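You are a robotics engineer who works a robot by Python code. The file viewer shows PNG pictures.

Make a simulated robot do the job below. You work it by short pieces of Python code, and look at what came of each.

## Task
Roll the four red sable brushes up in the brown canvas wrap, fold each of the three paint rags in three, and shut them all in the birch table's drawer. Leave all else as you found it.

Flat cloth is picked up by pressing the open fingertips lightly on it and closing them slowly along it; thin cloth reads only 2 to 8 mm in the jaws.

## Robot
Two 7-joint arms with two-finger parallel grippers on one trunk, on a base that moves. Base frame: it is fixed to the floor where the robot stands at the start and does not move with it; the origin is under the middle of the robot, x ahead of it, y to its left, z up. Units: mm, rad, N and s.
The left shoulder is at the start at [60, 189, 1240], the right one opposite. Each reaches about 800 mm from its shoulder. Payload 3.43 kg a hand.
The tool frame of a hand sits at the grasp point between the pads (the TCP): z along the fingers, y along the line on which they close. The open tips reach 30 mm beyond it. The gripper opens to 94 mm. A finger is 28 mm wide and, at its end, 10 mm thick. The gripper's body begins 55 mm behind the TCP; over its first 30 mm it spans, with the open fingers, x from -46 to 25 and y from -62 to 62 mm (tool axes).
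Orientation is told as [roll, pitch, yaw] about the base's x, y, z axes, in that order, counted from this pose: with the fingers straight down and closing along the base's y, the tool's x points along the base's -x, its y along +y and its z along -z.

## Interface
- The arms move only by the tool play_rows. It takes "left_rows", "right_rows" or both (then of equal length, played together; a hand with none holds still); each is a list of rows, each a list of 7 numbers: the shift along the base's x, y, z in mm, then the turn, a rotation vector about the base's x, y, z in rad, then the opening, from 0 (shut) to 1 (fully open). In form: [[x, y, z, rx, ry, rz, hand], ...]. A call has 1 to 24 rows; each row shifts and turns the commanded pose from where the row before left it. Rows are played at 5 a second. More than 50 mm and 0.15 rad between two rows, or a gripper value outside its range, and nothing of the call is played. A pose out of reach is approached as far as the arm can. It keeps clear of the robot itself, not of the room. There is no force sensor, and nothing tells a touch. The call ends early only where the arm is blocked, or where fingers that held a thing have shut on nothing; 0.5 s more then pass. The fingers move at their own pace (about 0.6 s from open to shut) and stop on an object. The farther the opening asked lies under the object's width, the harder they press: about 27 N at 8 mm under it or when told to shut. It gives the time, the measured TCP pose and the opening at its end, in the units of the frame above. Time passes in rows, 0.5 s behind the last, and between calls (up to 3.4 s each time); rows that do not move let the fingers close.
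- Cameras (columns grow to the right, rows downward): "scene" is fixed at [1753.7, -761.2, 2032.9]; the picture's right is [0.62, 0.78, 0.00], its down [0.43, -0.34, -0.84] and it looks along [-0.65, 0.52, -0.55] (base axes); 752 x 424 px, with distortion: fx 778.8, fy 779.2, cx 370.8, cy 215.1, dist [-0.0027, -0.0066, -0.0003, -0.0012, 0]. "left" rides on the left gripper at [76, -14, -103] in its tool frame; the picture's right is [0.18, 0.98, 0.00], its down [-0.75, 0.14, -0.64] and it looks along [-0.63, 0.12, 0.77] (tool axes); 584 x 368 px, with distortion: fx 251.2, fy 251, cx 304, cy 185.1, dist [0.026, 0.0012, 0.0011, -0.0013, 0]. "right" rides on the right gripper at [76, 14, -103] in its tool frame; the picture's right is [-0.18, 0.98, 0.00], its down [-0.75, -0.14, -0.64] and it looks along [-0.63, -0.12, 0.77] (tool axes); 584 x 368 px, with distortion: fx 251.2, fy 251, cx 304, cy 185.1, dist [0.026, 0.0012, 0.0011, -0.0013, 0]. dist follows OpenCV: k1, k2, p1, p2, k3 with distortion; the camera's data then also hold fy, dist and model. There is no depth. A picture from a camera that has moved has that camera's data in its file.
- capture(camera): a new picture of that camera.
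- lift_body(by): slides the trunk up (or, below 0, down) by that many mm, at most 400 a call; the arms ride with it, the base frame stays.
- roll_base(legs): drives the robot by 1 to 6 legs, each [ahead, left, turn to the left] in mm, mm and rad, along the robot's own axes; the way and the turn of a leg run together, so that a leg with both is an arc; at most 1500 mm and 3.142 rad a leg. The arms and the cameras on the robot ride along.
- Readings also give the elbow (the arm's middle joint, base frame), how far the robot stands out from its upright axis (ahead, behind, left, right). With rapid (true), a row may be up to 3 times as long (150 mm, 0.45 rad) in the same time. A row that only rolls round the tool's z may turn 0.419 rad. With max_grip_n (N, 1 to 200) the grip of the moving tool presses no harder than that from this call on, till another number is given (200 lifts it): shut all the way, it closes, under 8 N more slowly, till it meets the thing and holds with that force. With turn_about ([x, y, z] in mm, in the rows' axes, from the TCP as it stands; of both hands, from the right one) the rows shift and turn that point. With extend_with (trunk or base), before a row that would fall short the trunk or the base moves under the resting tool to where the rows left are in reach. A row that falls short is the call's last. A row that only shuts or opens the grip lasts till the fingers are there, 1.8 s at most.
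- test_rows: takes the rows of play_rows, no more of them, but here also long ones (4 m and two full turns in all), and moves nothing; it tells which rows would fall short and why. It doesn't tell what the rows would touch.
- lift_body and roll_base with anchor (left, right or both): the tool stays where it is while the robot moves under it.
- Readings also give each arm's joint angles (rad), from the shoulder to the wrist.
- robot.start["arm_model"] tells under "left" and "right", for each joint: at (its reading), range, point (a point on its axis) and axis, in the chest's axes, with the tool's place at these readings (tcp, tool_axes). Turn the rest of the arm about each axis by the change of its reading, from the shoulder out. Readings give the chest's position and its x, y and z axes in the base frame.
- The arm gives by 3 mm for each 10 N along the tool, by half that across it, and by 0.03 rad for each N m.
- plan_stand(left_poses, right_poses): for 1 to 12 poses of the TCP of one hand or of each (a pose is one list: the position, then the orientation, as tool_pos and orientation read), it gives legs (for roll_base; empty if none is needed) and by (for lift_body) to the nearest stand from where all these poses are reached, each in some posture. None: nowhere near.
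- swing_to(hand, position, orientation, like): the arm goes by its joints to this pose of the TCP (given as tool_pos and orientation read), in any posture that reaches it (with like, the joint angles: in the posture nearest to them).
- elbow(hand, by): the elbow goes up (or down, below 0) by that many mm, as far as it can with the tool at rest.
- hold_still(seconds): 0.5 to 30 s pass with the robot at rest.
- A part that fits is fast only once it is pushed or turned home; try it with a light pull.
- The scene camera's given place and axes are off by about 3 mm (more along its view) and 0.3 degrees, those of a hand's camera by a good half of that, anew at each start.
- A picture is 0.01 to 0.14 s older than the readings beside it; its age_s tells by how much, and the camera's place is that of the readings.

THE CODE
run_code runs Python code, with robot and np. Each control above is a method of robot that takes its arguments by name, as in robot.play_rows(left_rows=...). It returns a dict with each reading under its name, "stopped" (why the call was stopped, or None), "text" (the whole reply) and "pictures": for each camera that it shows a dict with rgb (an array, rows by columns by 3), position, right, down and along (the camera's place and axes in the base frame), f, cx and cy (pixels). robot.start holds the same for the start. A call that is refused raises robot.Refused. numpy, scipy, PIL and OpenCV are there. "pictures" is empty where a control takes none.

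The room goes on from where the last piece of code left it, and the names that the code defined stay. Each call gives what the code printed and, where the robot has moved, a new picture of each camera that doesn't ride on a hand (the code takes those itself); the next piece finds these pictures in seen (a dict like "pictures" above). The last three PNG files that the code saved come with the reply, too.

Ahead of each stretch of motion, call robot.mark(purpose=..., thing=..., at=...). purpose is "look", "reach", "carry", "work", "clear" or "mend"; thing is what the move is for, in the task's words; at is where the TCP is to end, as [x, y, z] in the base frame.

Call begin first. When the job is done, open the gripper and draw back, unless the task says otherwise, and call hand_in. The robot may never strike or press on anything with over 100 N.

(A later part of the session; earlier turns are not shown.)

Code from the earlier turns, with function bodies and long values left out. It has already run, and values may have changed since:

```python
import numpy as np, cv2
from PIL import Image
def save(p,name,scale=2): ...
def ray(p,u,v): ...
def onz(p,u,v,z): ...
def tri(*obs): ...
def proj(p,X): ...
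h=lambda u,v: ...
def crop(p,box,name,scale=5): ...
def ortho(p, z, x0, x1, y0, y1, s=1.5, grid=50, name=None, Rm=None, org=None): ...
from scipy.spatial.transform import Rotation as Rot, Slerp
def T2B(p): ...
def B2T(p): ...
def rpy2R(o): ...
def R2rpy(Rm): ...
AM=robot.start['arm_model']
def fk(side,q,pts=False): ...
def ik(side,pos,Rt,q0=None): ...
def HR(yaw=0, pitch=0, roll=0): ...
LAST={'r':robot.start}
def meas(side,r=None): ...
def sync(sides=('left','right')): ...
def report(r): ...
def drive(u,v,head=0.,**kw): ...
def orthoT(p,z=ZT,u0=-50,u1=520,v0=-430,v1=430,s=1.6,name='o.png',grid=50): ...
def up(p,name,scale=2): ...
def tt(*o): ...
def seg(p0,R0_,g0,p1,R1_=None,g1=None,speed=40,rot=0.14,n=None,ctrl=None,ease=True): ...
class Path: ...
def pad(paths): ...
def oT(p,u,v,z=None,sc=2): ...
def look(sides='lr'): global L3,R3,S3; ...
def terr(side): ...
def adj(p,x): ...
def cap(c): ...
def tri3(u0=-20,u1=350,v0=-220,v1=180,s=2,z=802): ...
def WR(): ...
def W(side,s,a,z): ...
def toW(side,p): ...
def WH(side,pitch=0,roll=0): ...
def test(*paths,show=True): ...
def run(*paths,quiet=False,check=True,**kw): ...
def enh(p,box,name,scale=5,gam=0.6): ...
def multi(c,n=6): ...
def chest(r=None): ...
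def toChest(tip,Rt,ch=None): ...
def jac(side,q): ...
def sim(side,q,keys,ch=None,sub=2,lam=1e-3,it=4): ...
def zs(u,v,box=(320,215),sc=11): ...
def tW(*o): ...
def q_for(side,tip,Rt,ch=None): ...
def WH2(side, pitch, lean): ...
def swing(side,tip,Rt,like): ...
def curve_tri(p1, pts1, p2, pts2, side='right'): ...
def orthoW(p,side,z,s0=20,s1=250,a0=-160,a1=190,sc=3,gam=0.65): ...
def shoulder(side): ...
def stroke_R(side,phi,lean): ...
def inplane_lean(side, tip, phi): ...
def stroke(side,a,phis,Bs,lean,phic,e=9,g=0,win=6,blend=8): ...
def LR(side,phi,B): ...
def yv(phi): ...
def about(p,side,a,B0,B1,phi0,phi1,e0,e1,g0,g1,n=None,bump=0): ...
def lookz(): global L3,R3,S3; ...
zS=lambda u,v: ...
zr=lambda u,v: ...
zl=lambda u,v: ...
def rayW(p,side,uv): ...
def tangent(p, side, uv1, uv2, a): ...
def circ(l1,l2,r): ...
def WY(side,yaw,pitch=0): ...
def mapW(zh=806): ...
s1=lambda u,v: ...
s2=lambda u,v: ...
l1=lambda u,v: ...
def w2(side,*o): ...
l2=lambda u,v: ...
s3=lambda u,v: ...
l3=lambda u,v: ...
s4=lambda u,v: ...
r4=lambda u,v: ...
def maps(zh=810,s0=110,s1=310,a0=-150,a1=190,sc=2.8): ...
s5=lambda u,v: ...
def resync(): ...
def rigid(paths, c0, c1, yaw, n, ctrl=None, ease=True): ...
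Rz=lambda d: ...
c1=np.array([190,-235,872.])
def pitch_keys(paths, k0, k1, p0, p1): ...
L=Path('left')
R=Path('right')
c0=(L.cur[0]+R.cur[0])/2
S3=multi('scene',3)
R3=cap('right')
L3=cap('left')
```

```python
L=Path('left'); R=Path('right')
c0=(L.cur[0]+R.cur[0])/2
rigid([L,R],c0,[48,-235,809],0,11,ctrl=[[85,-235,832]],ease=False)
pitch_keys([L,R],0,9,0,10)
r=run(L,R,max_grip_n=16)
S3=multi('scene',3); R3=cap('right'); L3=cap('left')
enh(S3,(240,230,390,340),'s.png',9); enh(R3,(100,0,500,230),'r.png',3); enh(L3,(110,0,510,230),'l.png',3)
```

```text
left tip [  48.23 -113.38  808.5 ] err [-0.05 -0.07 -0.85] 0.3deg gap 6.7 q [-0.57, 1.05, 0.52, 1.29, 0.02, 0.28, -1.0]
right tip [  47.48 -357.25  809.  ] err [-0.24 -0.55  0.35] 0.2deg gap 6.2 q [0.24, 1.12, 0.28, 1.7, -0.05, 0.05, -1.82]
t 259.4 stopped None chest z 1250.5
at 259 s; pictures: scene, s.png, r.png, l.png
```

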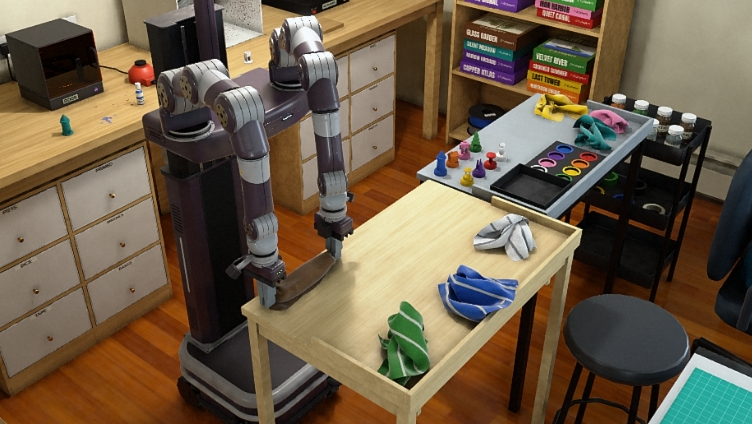

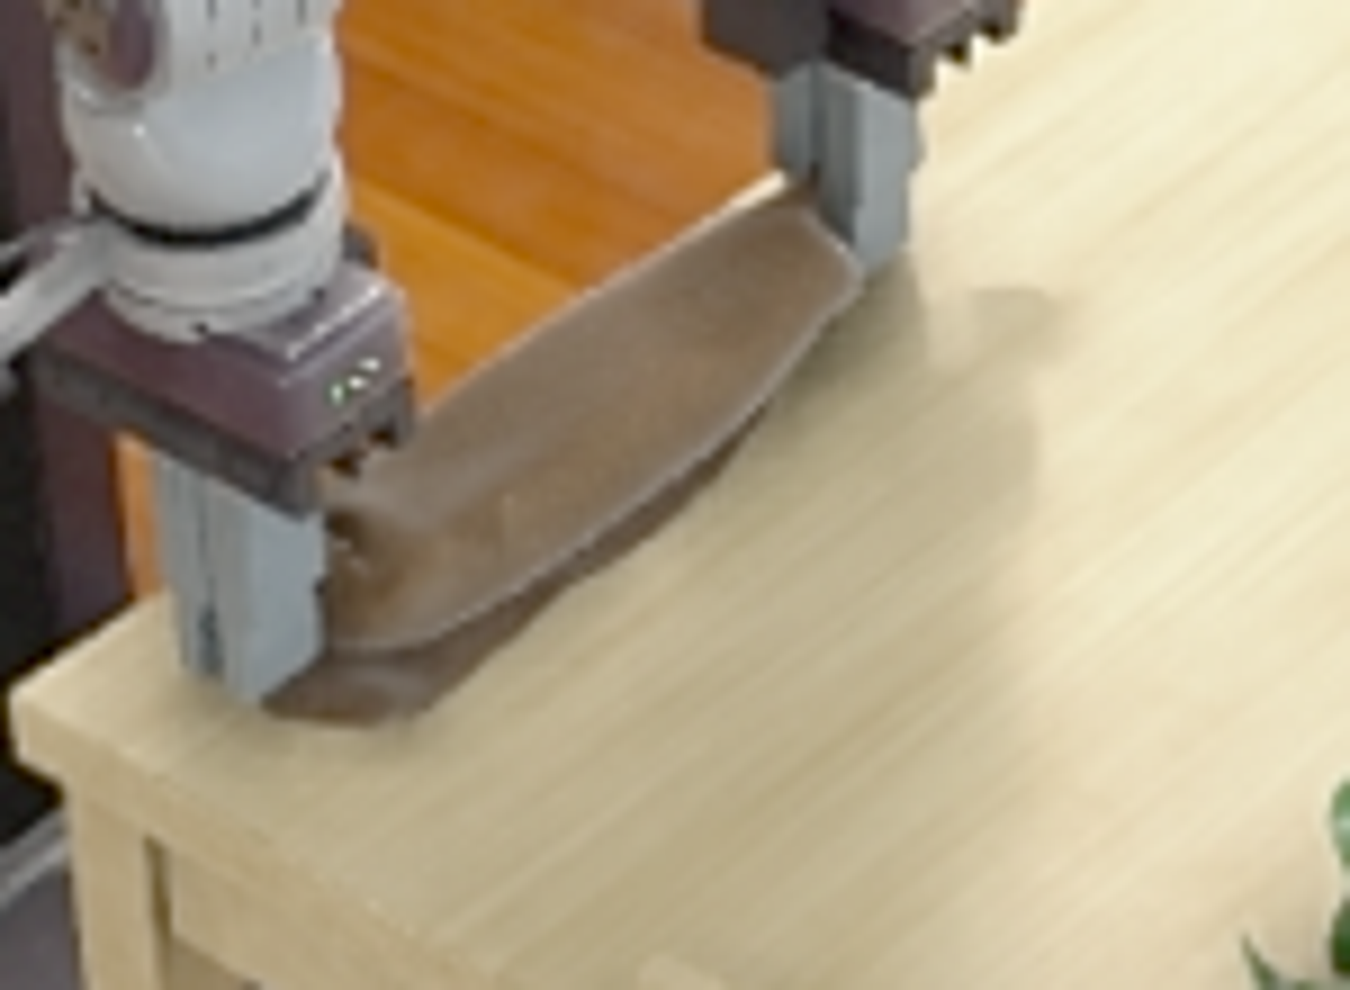

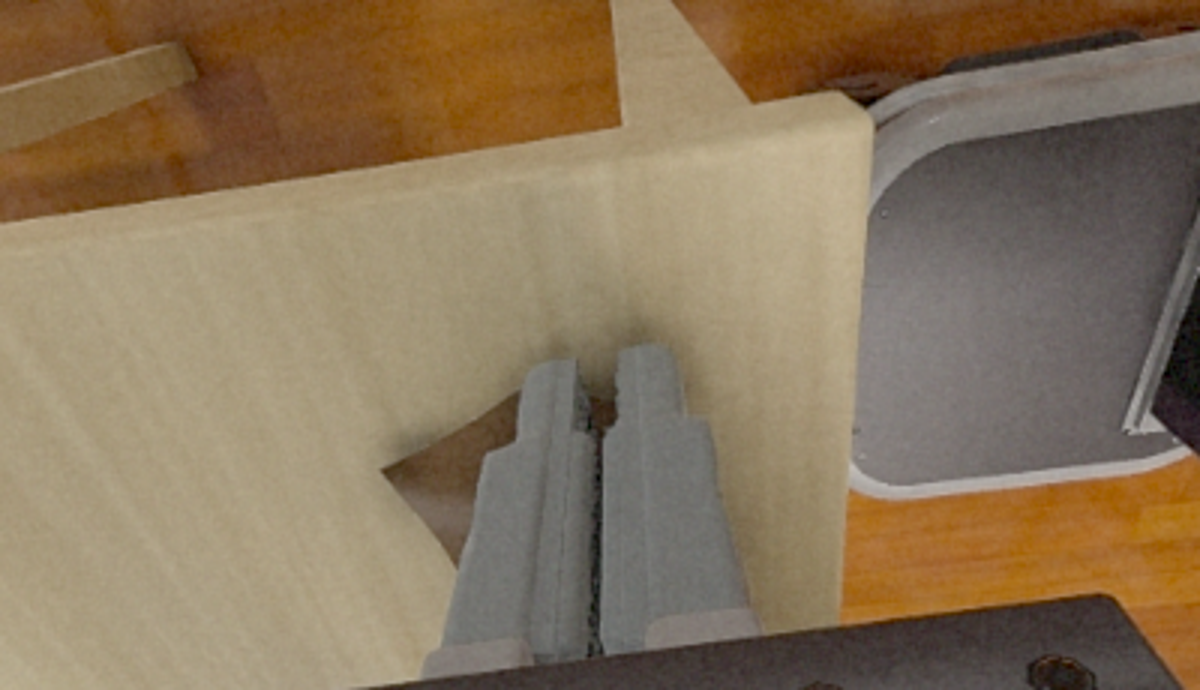

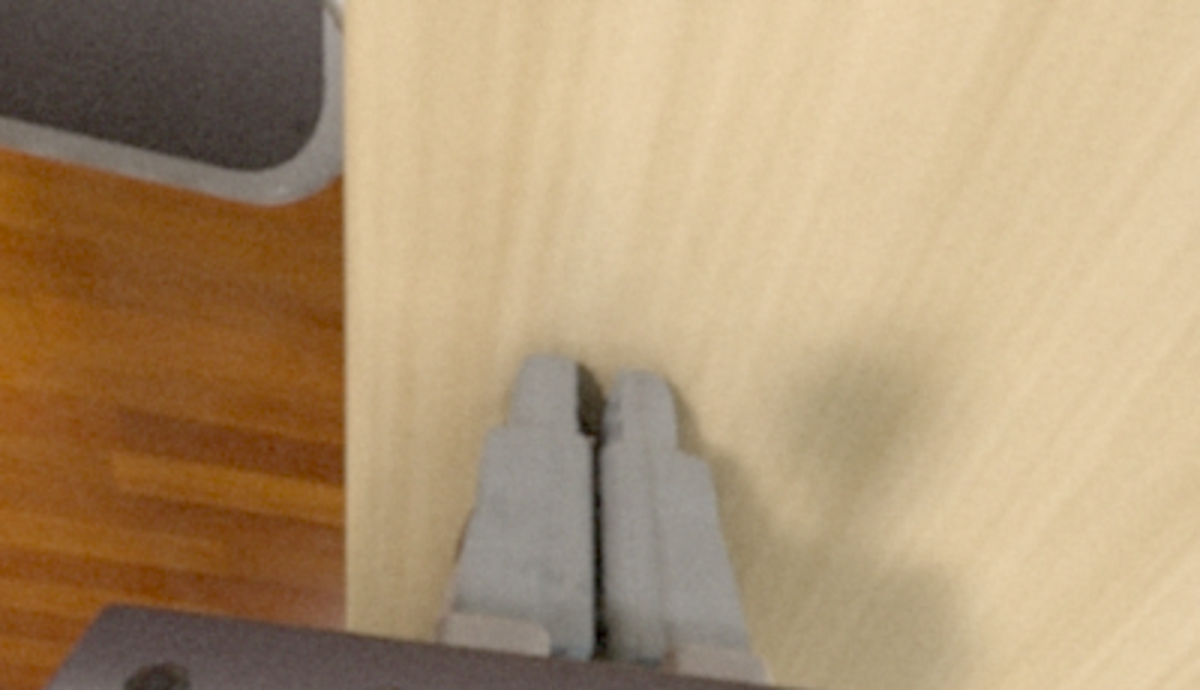

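```python
L=Path('left'); R=Path('right')
for P,sg in ((L,1),(R,-1)):
    P.by([14,0,0],g=50,n=5,ease=False).by([14,sg*14,62],g=56,n=5)
robot.mark(purpose='clear',thing='brown canvas wrap with the brushes',at=T2B(R.cur[0]+[0,0,30]).tolist())
r=run(L,R,max_grip_n=16)
S3=multi('scene',5); R3=multi('right',2); L3=multi('left',2)
enh(S3,(240,230,390,340),'s.png',9); enh(R3,(100,0,500,230),'r.png',3); enh(L3,(110,0,510,230),'l.png',3)
```

```text
left tip [ 76.49 -99.21 870.7 ] err [ 0.21  0.1  -0.65] 0.3deg gap 55.7 q [-0.5, 0.9, 0.49, 1.36, 0.02, 0.39, -1.06]
right tip [  75.51 -371.32  870.8 ] err [-0.21 -0.62  0.15] 0.5deg gap 56.2 q [0.27, 0.98, 0.21, 1.73, 0.01, 0.22, -1.9]
t 262.0 stopped None chest z 1250.5
at 262 s; pictures: scene, s.png, r.png, l.png
```

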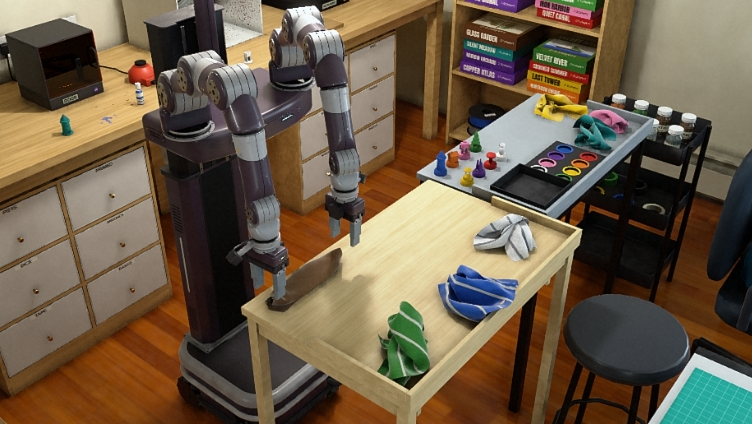

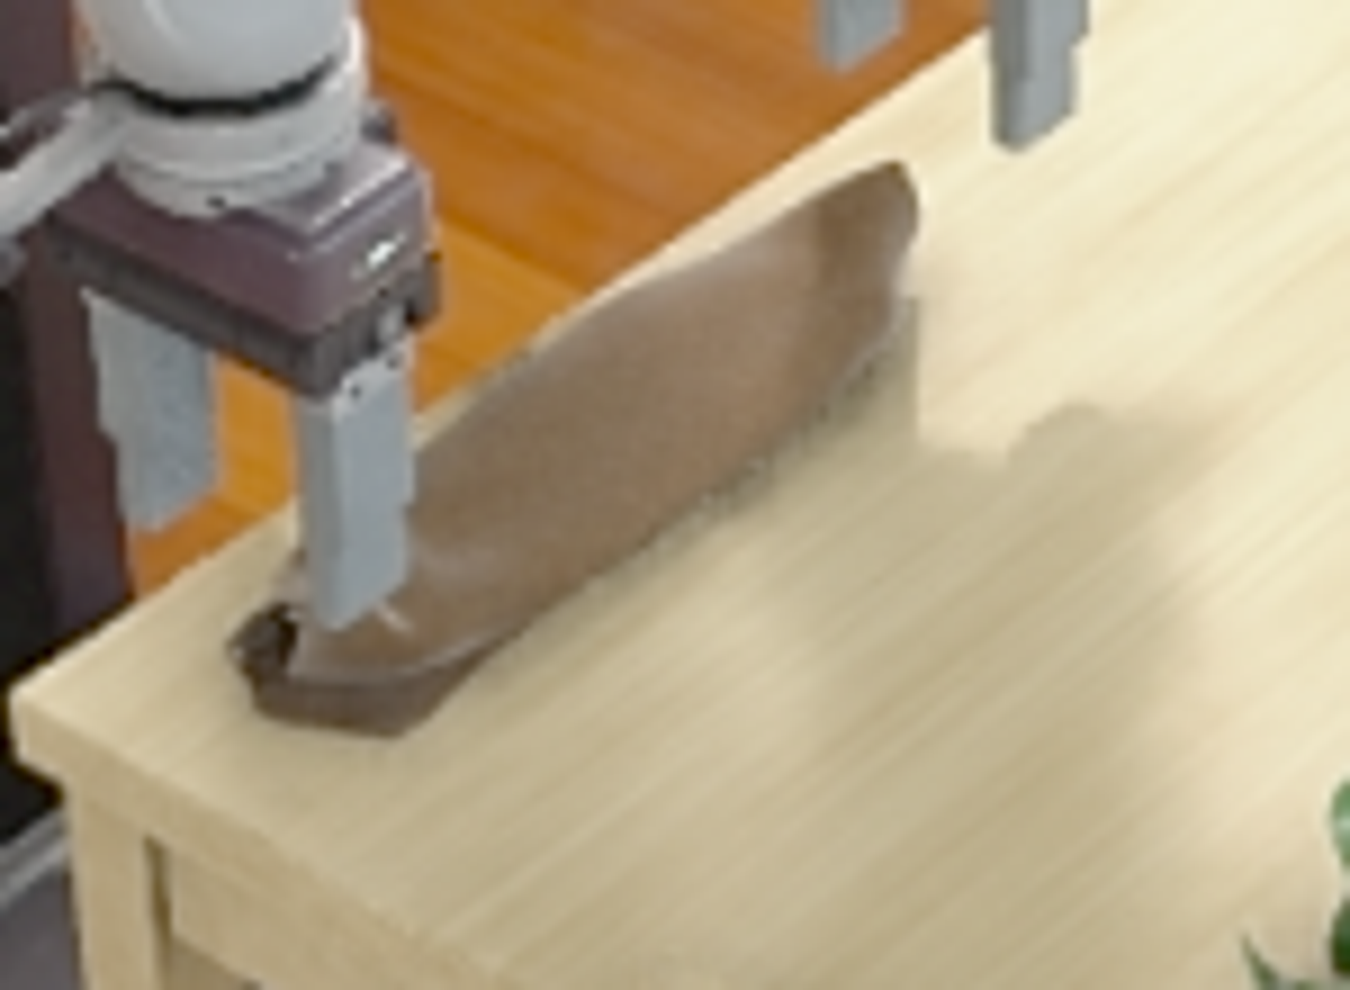

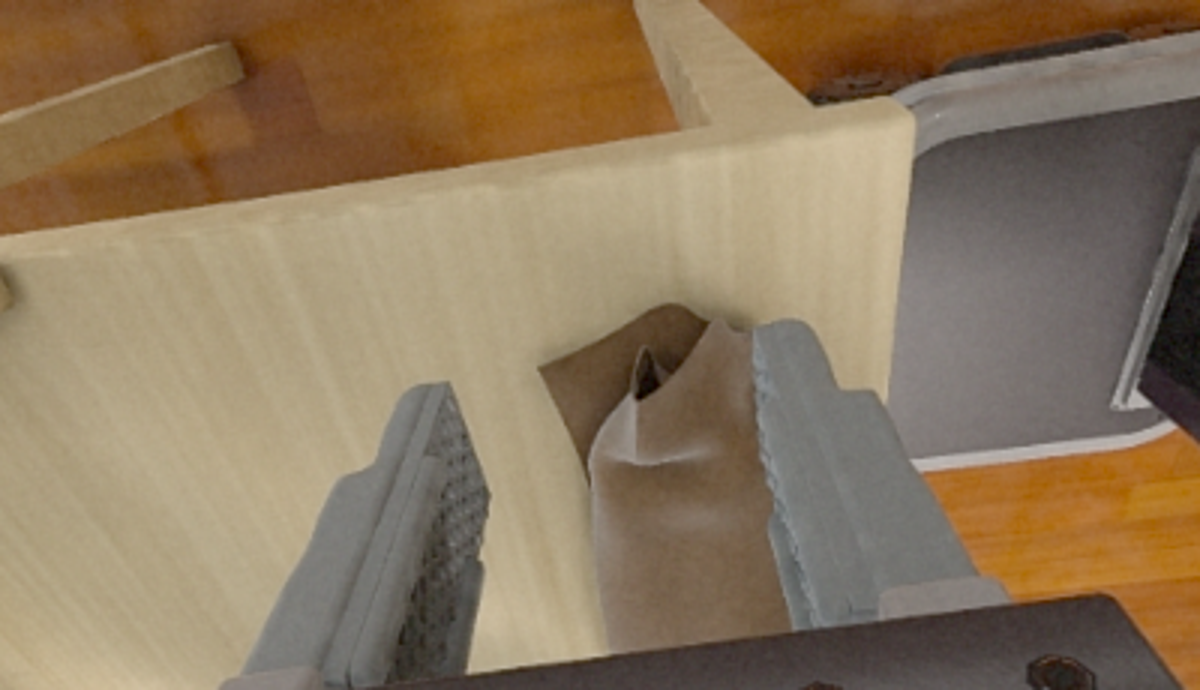

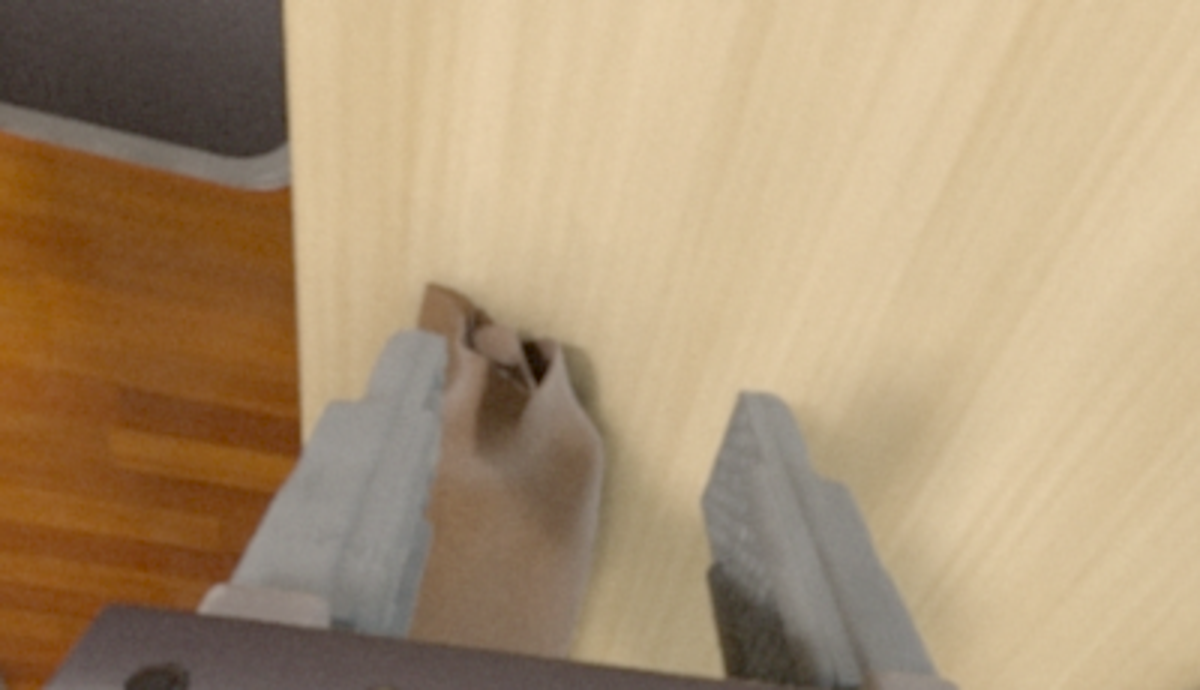

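```python
SR=multi('scene',12)
enh(SR,(368,292,448,392),'g.png',11,gam=0.7); enh(SR,(430,256,530,330),'b.png',13,gam=0.7); enh(SR,(462,203,547,268),'w.png',15,gam=1.0)
```

```text
at 262 s; pictures: g.png, b.png, w.png
```

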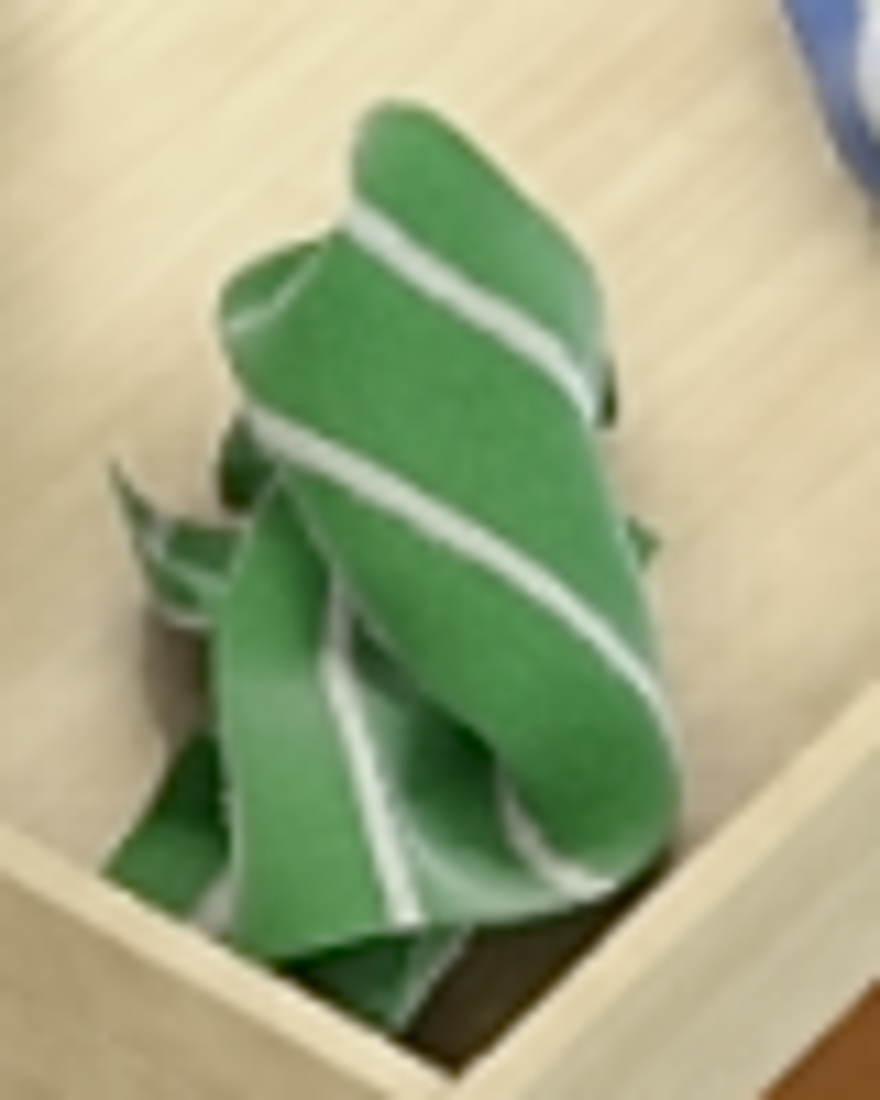

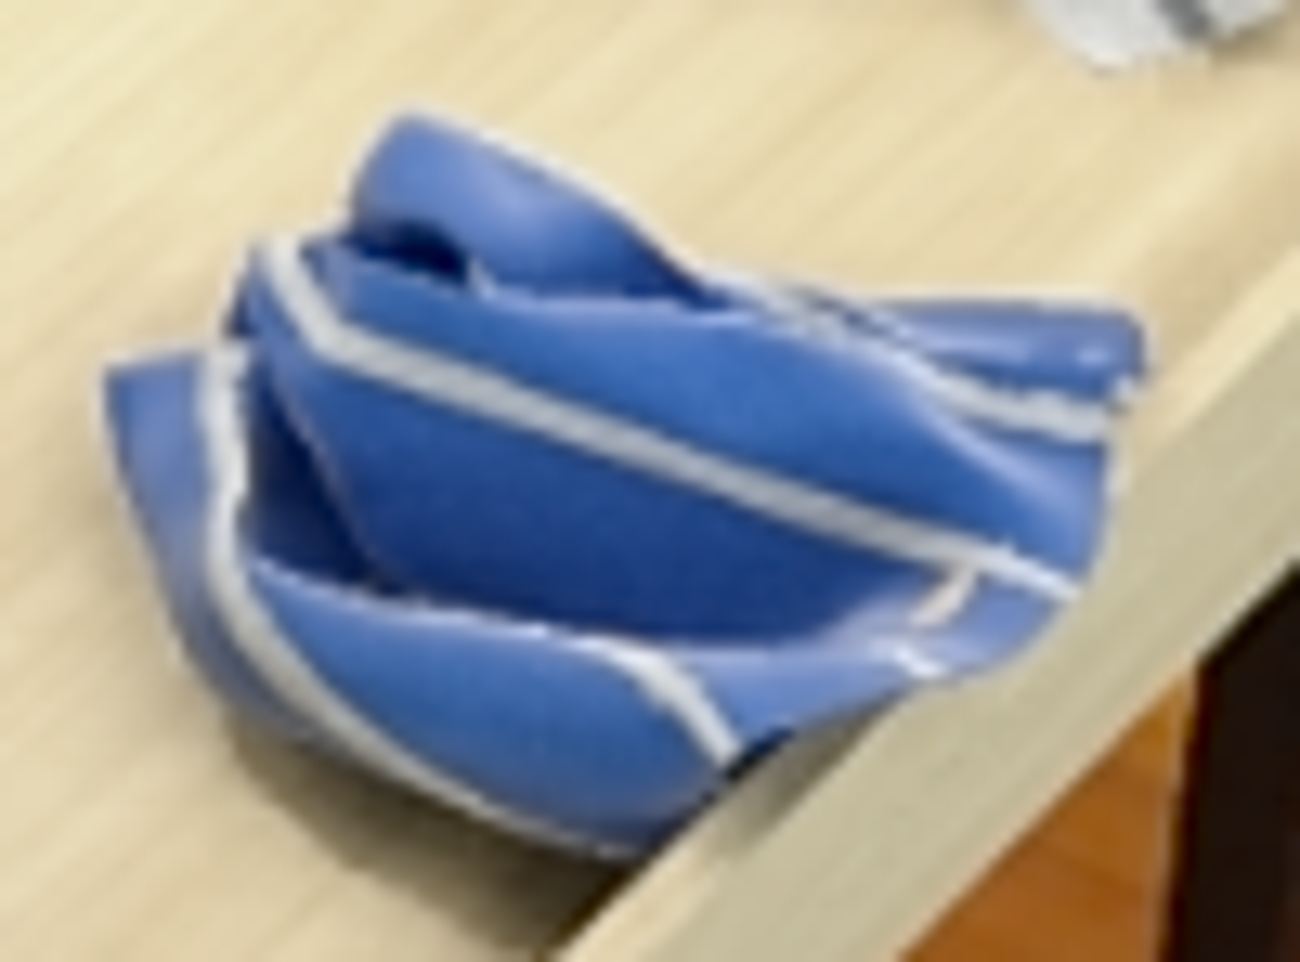

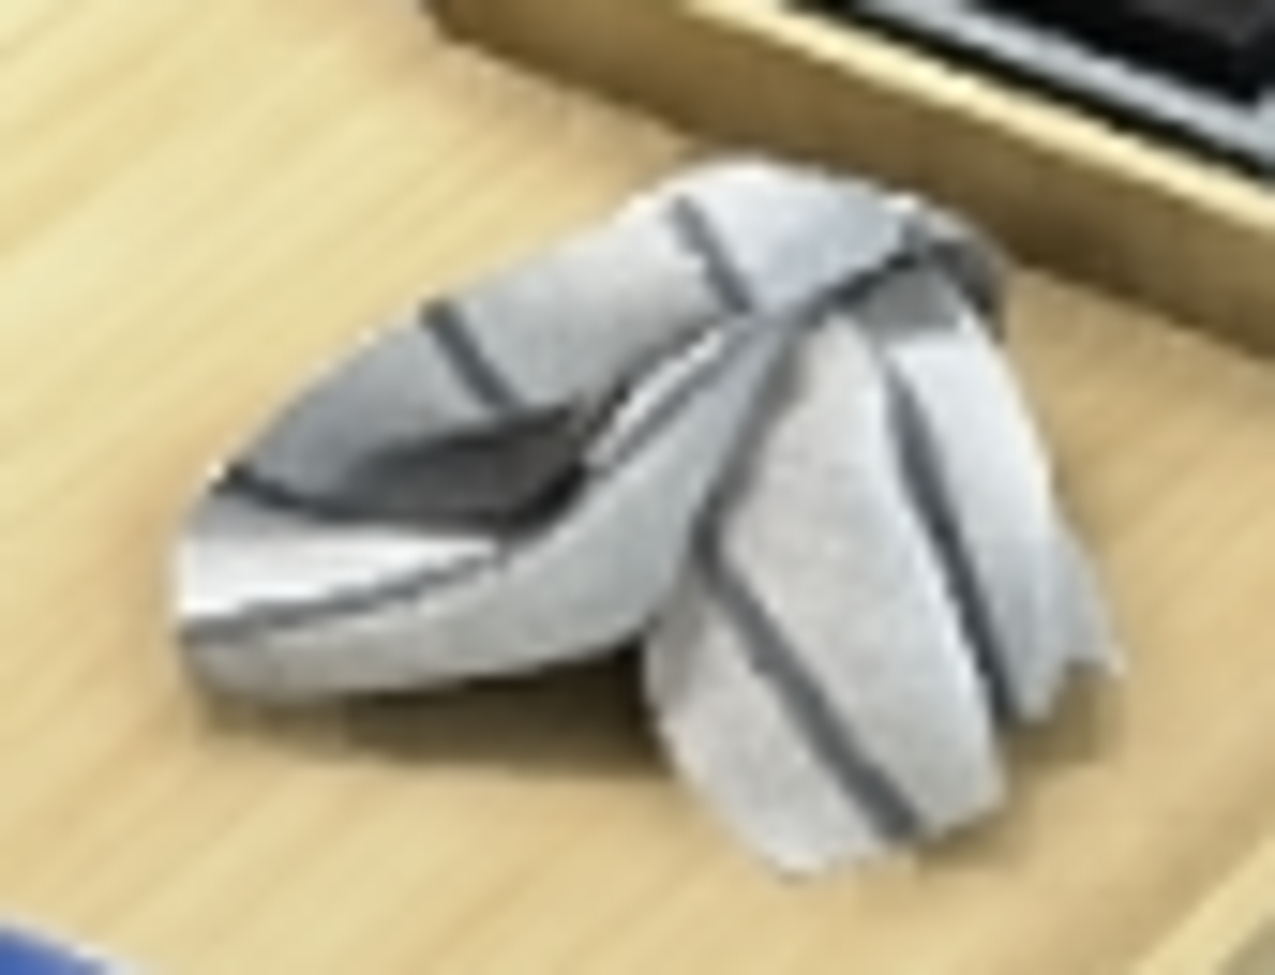

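```python
L=Path('left'); R=Path('right')
L.to([215,25,950],HR(-90,0,0),50,n=7,ctrl=[[100,-80,950]])
R.to([190,-290,950],HR(90,0,0),50,n=7,ctrl=[[90,-360,950]])
print(test(L,R))
robot.mark(purpose='reach',thing='blue paint rag',at=T2B([370,25,980]).tolist())
r=run(L,R,max_grip_n=18)
LA=multi('left',2); RA=multi('right',2)
r=drive(-200,-80)
resync()
LB=multi('left',3); RB=multi('right',3)
enh(LB,(100,0,540,240),'l.png',3,gam=0.7); enh(RB,(60,0,500,240),'r.png',3,gam=0.7)
a=np.hstack([LA['rgb'],RA['rgb']]); Image.fromarray(a).save('o.png')
```

```text
every row is in reach
True
left tip [214.21  25.71 949.4 ] err [-0.79  0.71 -0.6 ] 0.2deg gap 49.7 q [-0.16, 0.99, 0.27, 1.09, 0.0, 0.79, -1.41]
right tip [ 189.63 -289.4   950.3 ] err [-0.37  0.6   0.3 ] 0.2deg gap 50.2 q [0.04, 1.01, 0.04, 1.44, 0.0, 0.64, -1.61]
t 264.1 stopped None chest z 1250.5
left tip [373.56  29.94 948.1 ] err [0. 0. 0.] 0.0deg gap 49.7 q [-0.16, 1.0, 0.27, 1.09, 0.0, 0.79, -1.41]
right tip [ 348.84 -285.34  949.3 ] err [0. 0. 0.] 0.0deg gap 50.2 q [0.04, 1.01, 0.04, 1.44, 0.0, 0.64, -1.61]
t 266.1 stopped None chest z 1250.3
robot T [-194.24  -75.73    0.  ] -0.006
at 266 s; pictures: scene, l.png, r.png, o.png
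```

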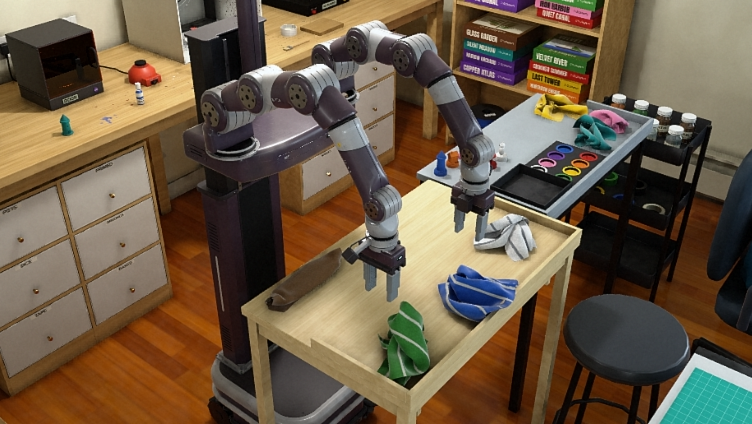

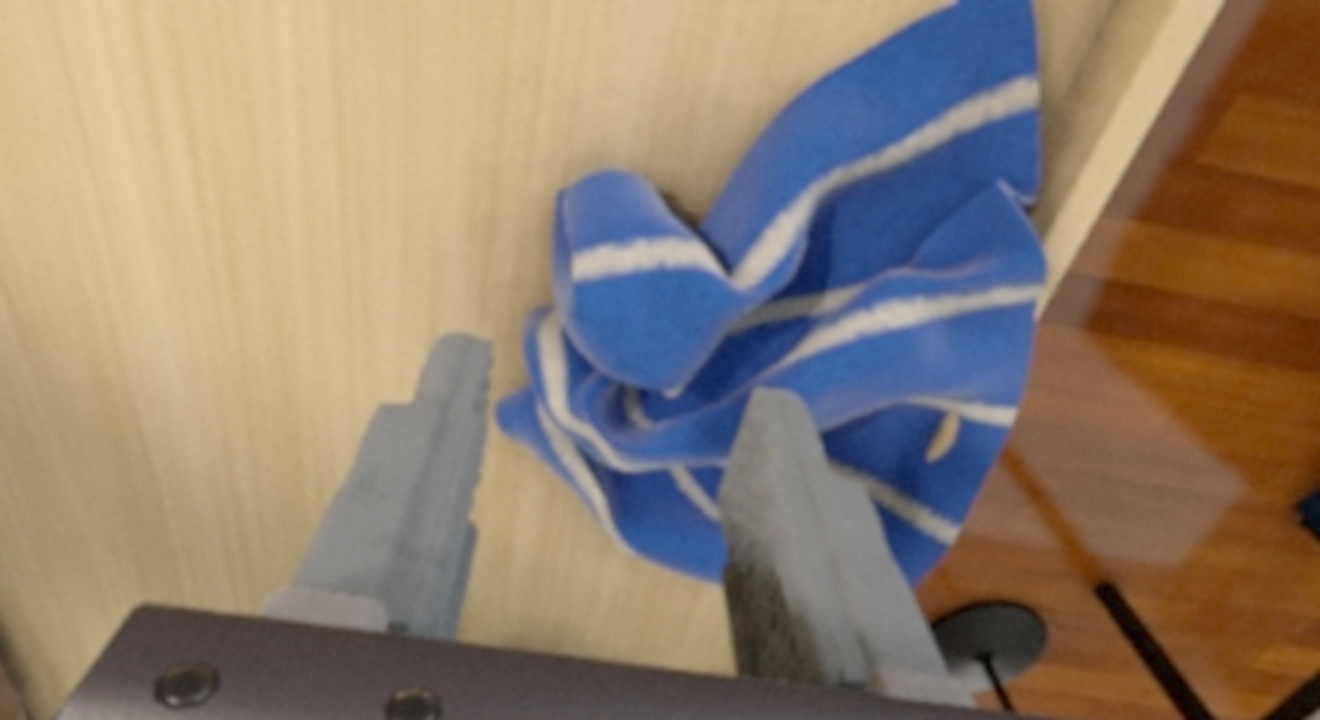

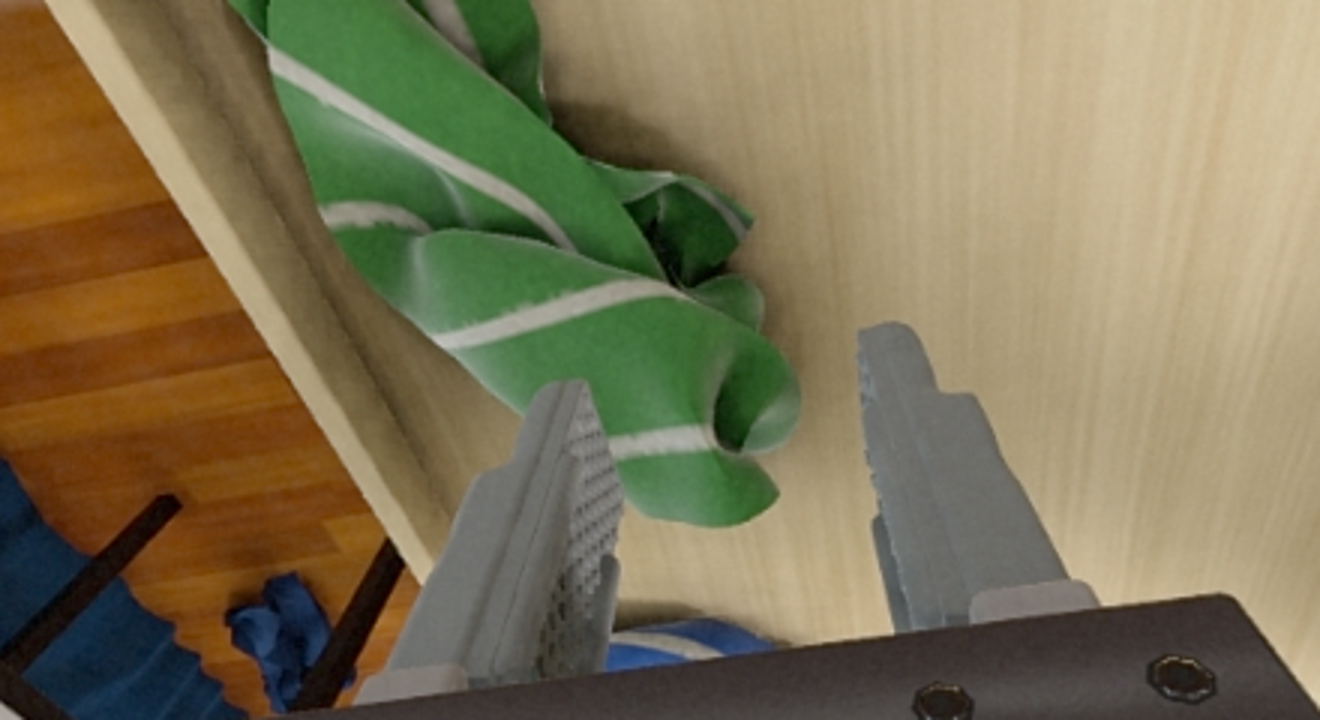

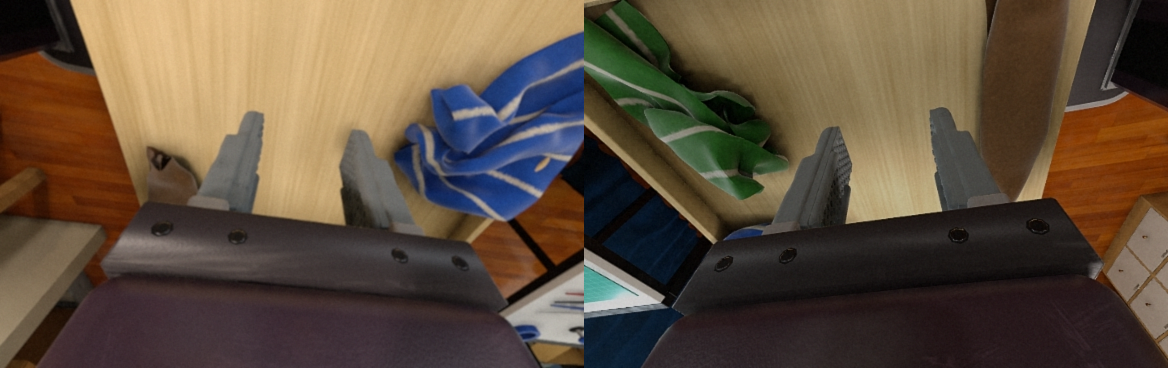

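```python
enh(LA,(380,20,584,235),'l.png',6,gam=0.6); enh(RA,(0,0,220,215),'r.png',6,gam=0.55); enh(LB,(250,0,460,205),'l2.png',6,gam=0.55)
```

```text
at 266 s; pictures: l.png, r.png, l2.png
```

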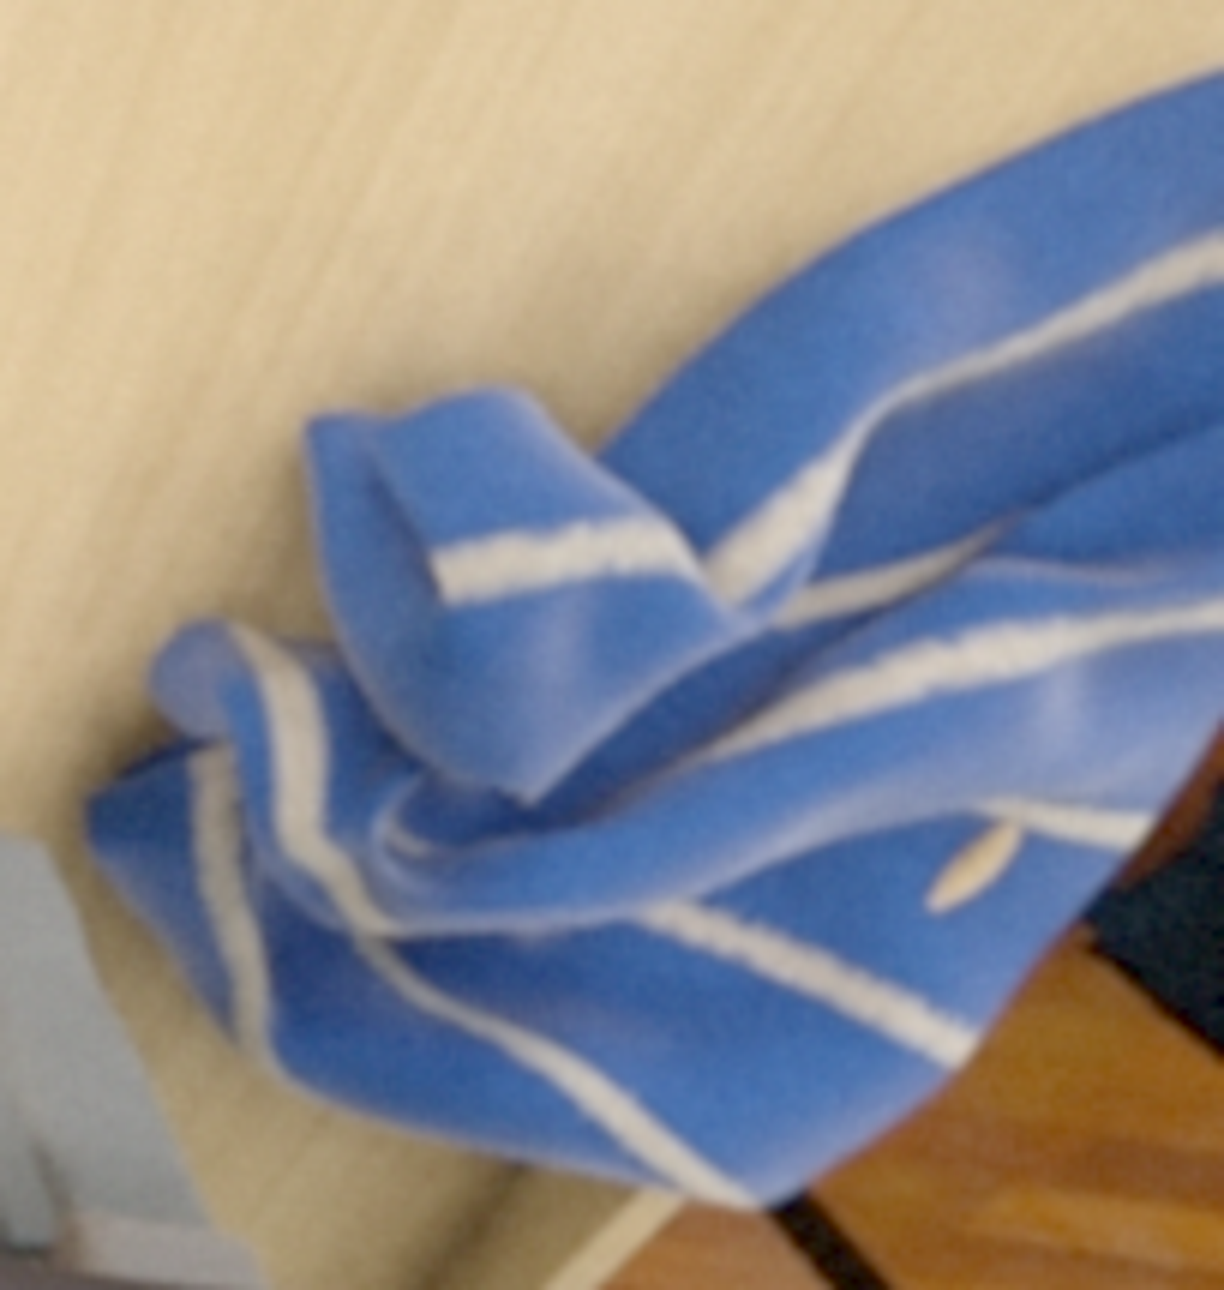

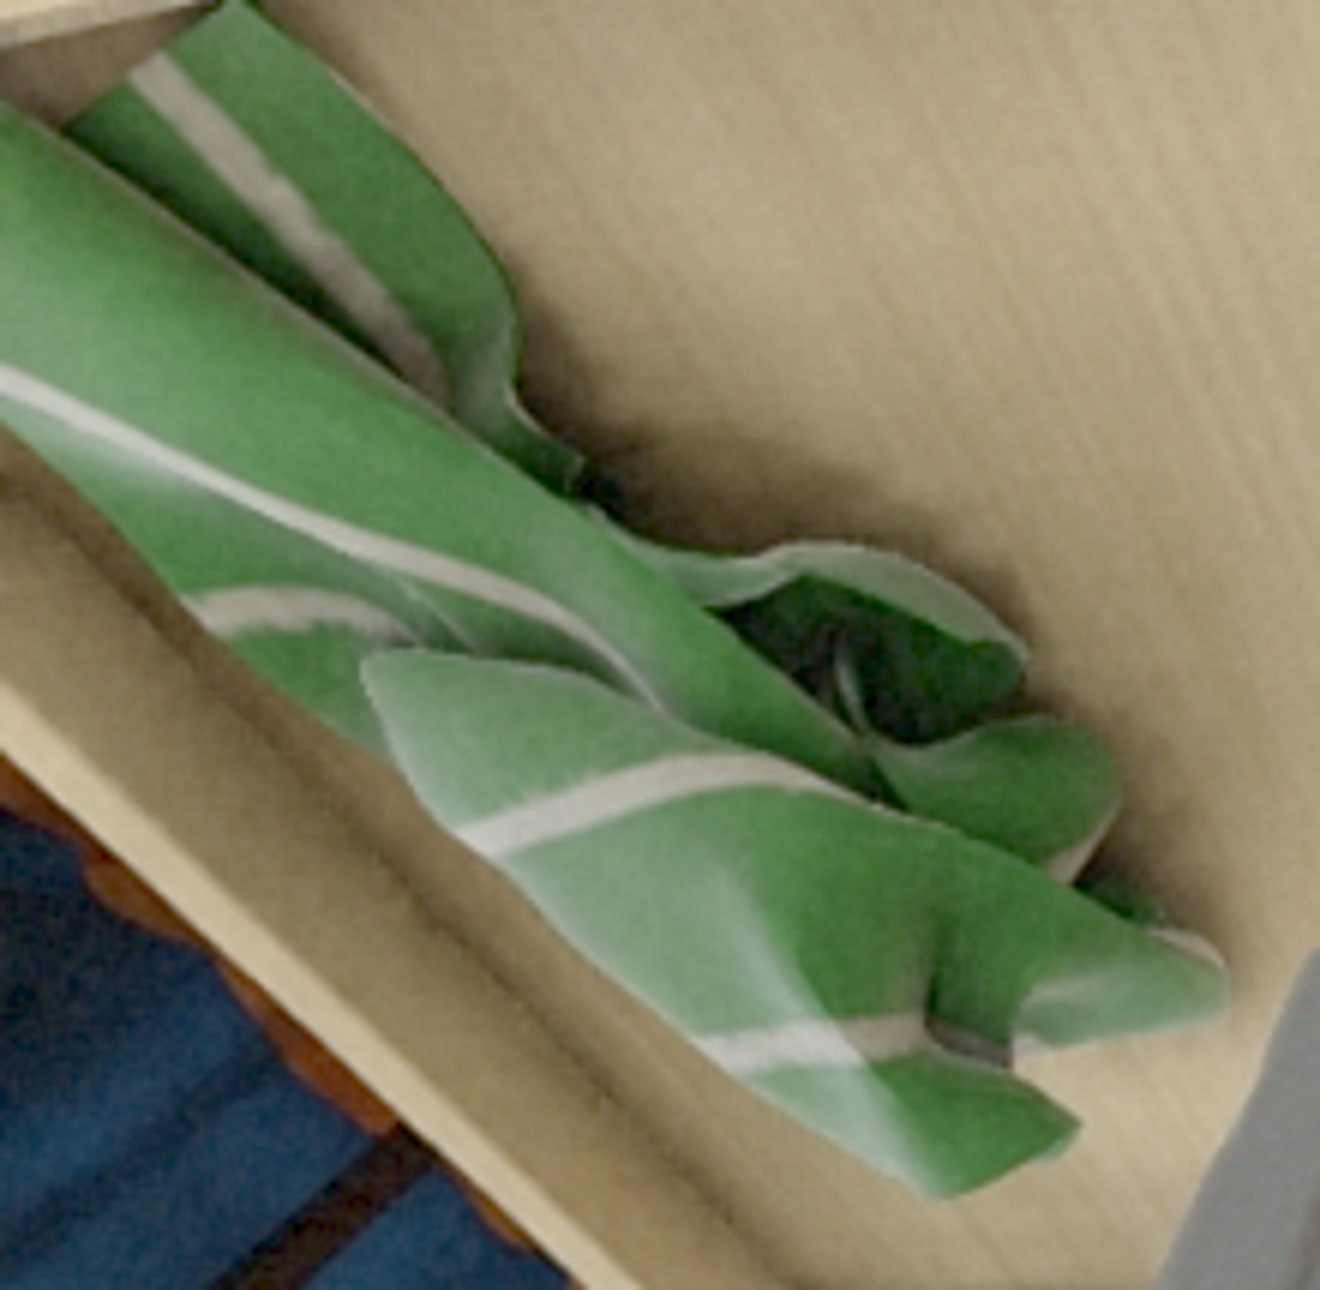

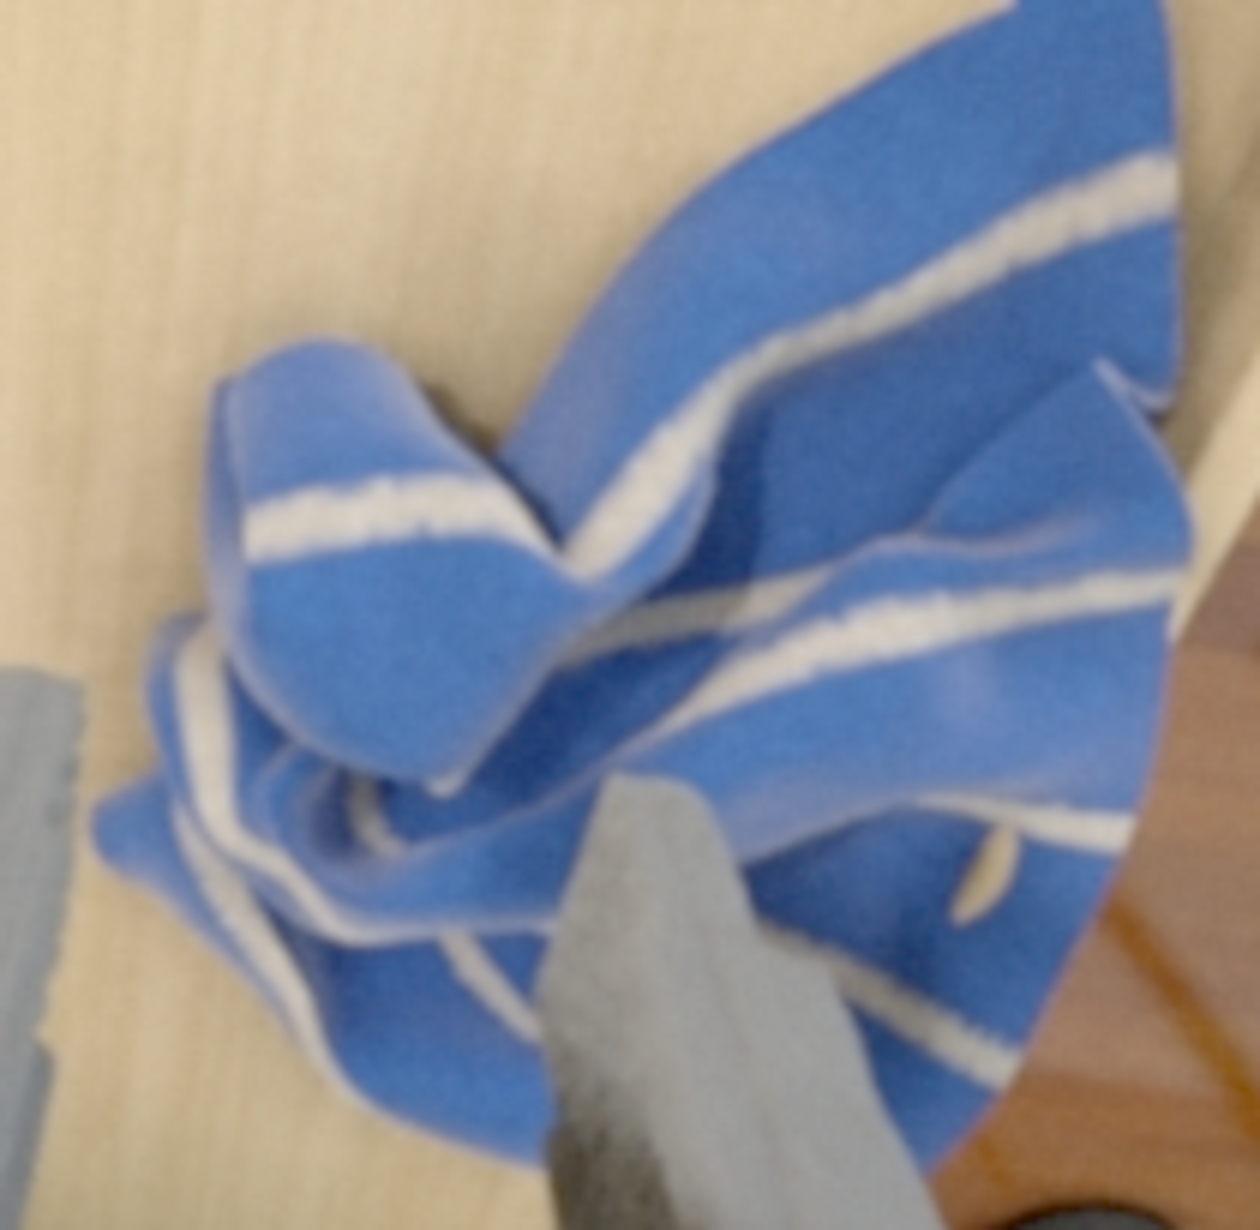

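```python
print(np.round(AM['left']['range'],2)); print(np.round(AM['left']['point'])); print(np.round(AM['left']['axis'],2)); print(AM['left']['at'], AM['left']['tcp'])
print(shoulder('left'),shoulder('right'))
```

```text
[[-2.25  2.25]
 [-0.31  2.71]
 [-0.45  1.66]
 [ 0.03  2.57]
 [-2.86  2.86]
 [-2.01  0.96]
 [-3.    3.  ]]
[[  58.  187.  -99.]
 [  58.  187.    1.]
 [ 117.  247.  135.]
 [ 222.  356.  196.]
 [ 264.  399.  124.]
 [ 303.  440.  -51.]
 [ 304.  440. -121.]]
[[-0.   -0.    1.  ]
 [-0.72  0.7   0.  ]
 [-0.72  0.7   0.  ]
 [-0.72  0.7   0.  ]
 [-0.22 -0.22  0.95]
 [-0.72  0.7   0.  ]
 [-0.01 -0.01  1.  ]]
[0.80163, 0.56235, 0.41574, 1.85075, -0.0014, 0.30596, -0.80442] [304.4, 441.1, -256.0]
[-131.57  109.44 1150.92] [-132.47 -268.27 1150.2 ]
at 266 s; pictures: none, as the robot has not moved
```

```python
m=AM['left']; P_=np.array(m['point']); 
# planar model: r along azimuth, z
az=np.array([0.7,0.72,0]); az/=np.linalg.norm(az)
pl=lambda p: np.array([(np.array(p)-P_[1])@az,(np.array(p)-P_[1])[2]])
J2,J3,J4,J6,TC=pl(P_[1]),pl(P_[2]),pl(P_[3]),pl(P_[5]),pl(m['tcp'])
print(J2,J3,J4,J6,TC, [np.linalg.norm(a) for a in (J3-J2,J4-J3,J6-J4,TC-J6)])
def rot2(a): return np.array([[np.cos(a),np.sin(a)],[-np.sin(a),np.cos(a)]])  # positive = pitching down/outwards
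at=m['at']
g2,g3,g4=np.meshgrid(np.linspace(-.28,2.68,70),np.linspace(-.42,1.63,50),np.linspace(.06,2.54,60),indexing='ij')
a2=(g2-at[1]).ravel(); a3=a2+(g3-at[2]).ravel(); a4=a3+(g4-at[3]).ravel()
def rv(v,a): return np.stack([np.cos(a)*v[0]+np.sin(a)*v[1],-np.sin(a)*v[0]+np.cos(a)*v[1]],1)
WP=rv(J3-J2,a2)+rv(J4-J3,a3)+rv(J6-J4,a4)
from scipy.spatial import cKDTree
tree=cKDTree(WP)
def feas(r,ztip,pitch,cz=1250):
    # pitch deg, neg = fingers outward
    p=np.radians(pitch); w=np.array([r,ztip-cz])+235*np.array([np.sin(p),np.cos(p)])
    idx=tree.query_ball_point(w,10)
    if not idx: return None
    q6=at[5]+p-a4[idx]
    ok=(q6<0.93)&(q6>-1.98)
    return (q6[ok].min(),q6[ok].max()) if ok.any() else None
for cz in (1250,1350):
  print('chest',cz)
  for h in (0,100,200,300,400,500):
    row=[]
    for r_ in (300,400,500,600,700):
        ps=[p for p in range(-100,41,10) if feas(r_,801+h,p,cz)]
        pp=[p for p in ps if feas(r_,801+h,p,cz)[1]>0.15]
        row.append('%4d..%3d(+%s)'%(min(ps),max(ps),min(pp) if pp else '--') if ps else '      -       ')
    print(h,' | '.join(row))
```

```text
[0. 0.] [ 84.37 134.5 ] [235.28 194.7 ] [351.97 -51.8 ] [ 353.81 -256.8 ] [np.float64(158.77114305414432), np.float64(162.47929792153272), np.float64(272.72432364506045), np.float64(205.0082599703945)]
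chest 1250
0 -100.. 30(+0) | -100.. 20(+-10) | -100..  0(+-20) |  -90..-10(+-30) |  -60..-50(+-50)
100  -80.. 30(+-10) | -100.. 20(+-10) | -100..  0(+-20) | -100..-10(+-40) |  -90..-30(+-40)
200  -80.. 20(+-10) | -100.. 10(+-20) | -100..  0(+-30) | -100..-10(+-40) | -100..-30(+-50)
300  -80.. 10(+-20) | -100..  0(+-20) | -100..-10(+-40) | -100..-20(+-50) | -100..-30(+-50)
400  -90..  0(+-30) | -100..-10(+-30) | -100..-20(+-40) | -100..-20(+-50) | -100..-40(+-60)
500  -30..-20(+-30) | -100..-20(+-50) | -100..-30(+-50) | -100..-30(+-60) | -100..-50(+-70)
chest 1350
0  -90.. 30(+0) |  -90.. 20(+-10) |  -80..  0(+-20) |  -70..-30(+-40) |       -       
100 -100.. 30(+0) | -100.. 20(+-10) | -100..  0(+-20) |  -90..-10(+-30) |  -60..-50(+-50)
200  -80.. 30(+-10) | -100.. 20(+-10) | -100..  0(+-20) | -100..-10(+-40) |  -90..-30(+-40)
300  -80.. 20(+-10) | -100.. 10(+-20) | -100..  0(+-30) | -100..-10(+-40) | -100..-30(+-50)
400  -80.. 10(+-20) | -100..  0(+-20) | -100..-10(+-40) | -100..-20(+-50) | -100..-30(+-50)
500  -90..  0(+-30) | -100..-10(+-30) | -100..-20(+-40) | -100..-20(+-50) | -100..-40(+-60)
at 266 s; pictures: none, as the robot has not moved
```

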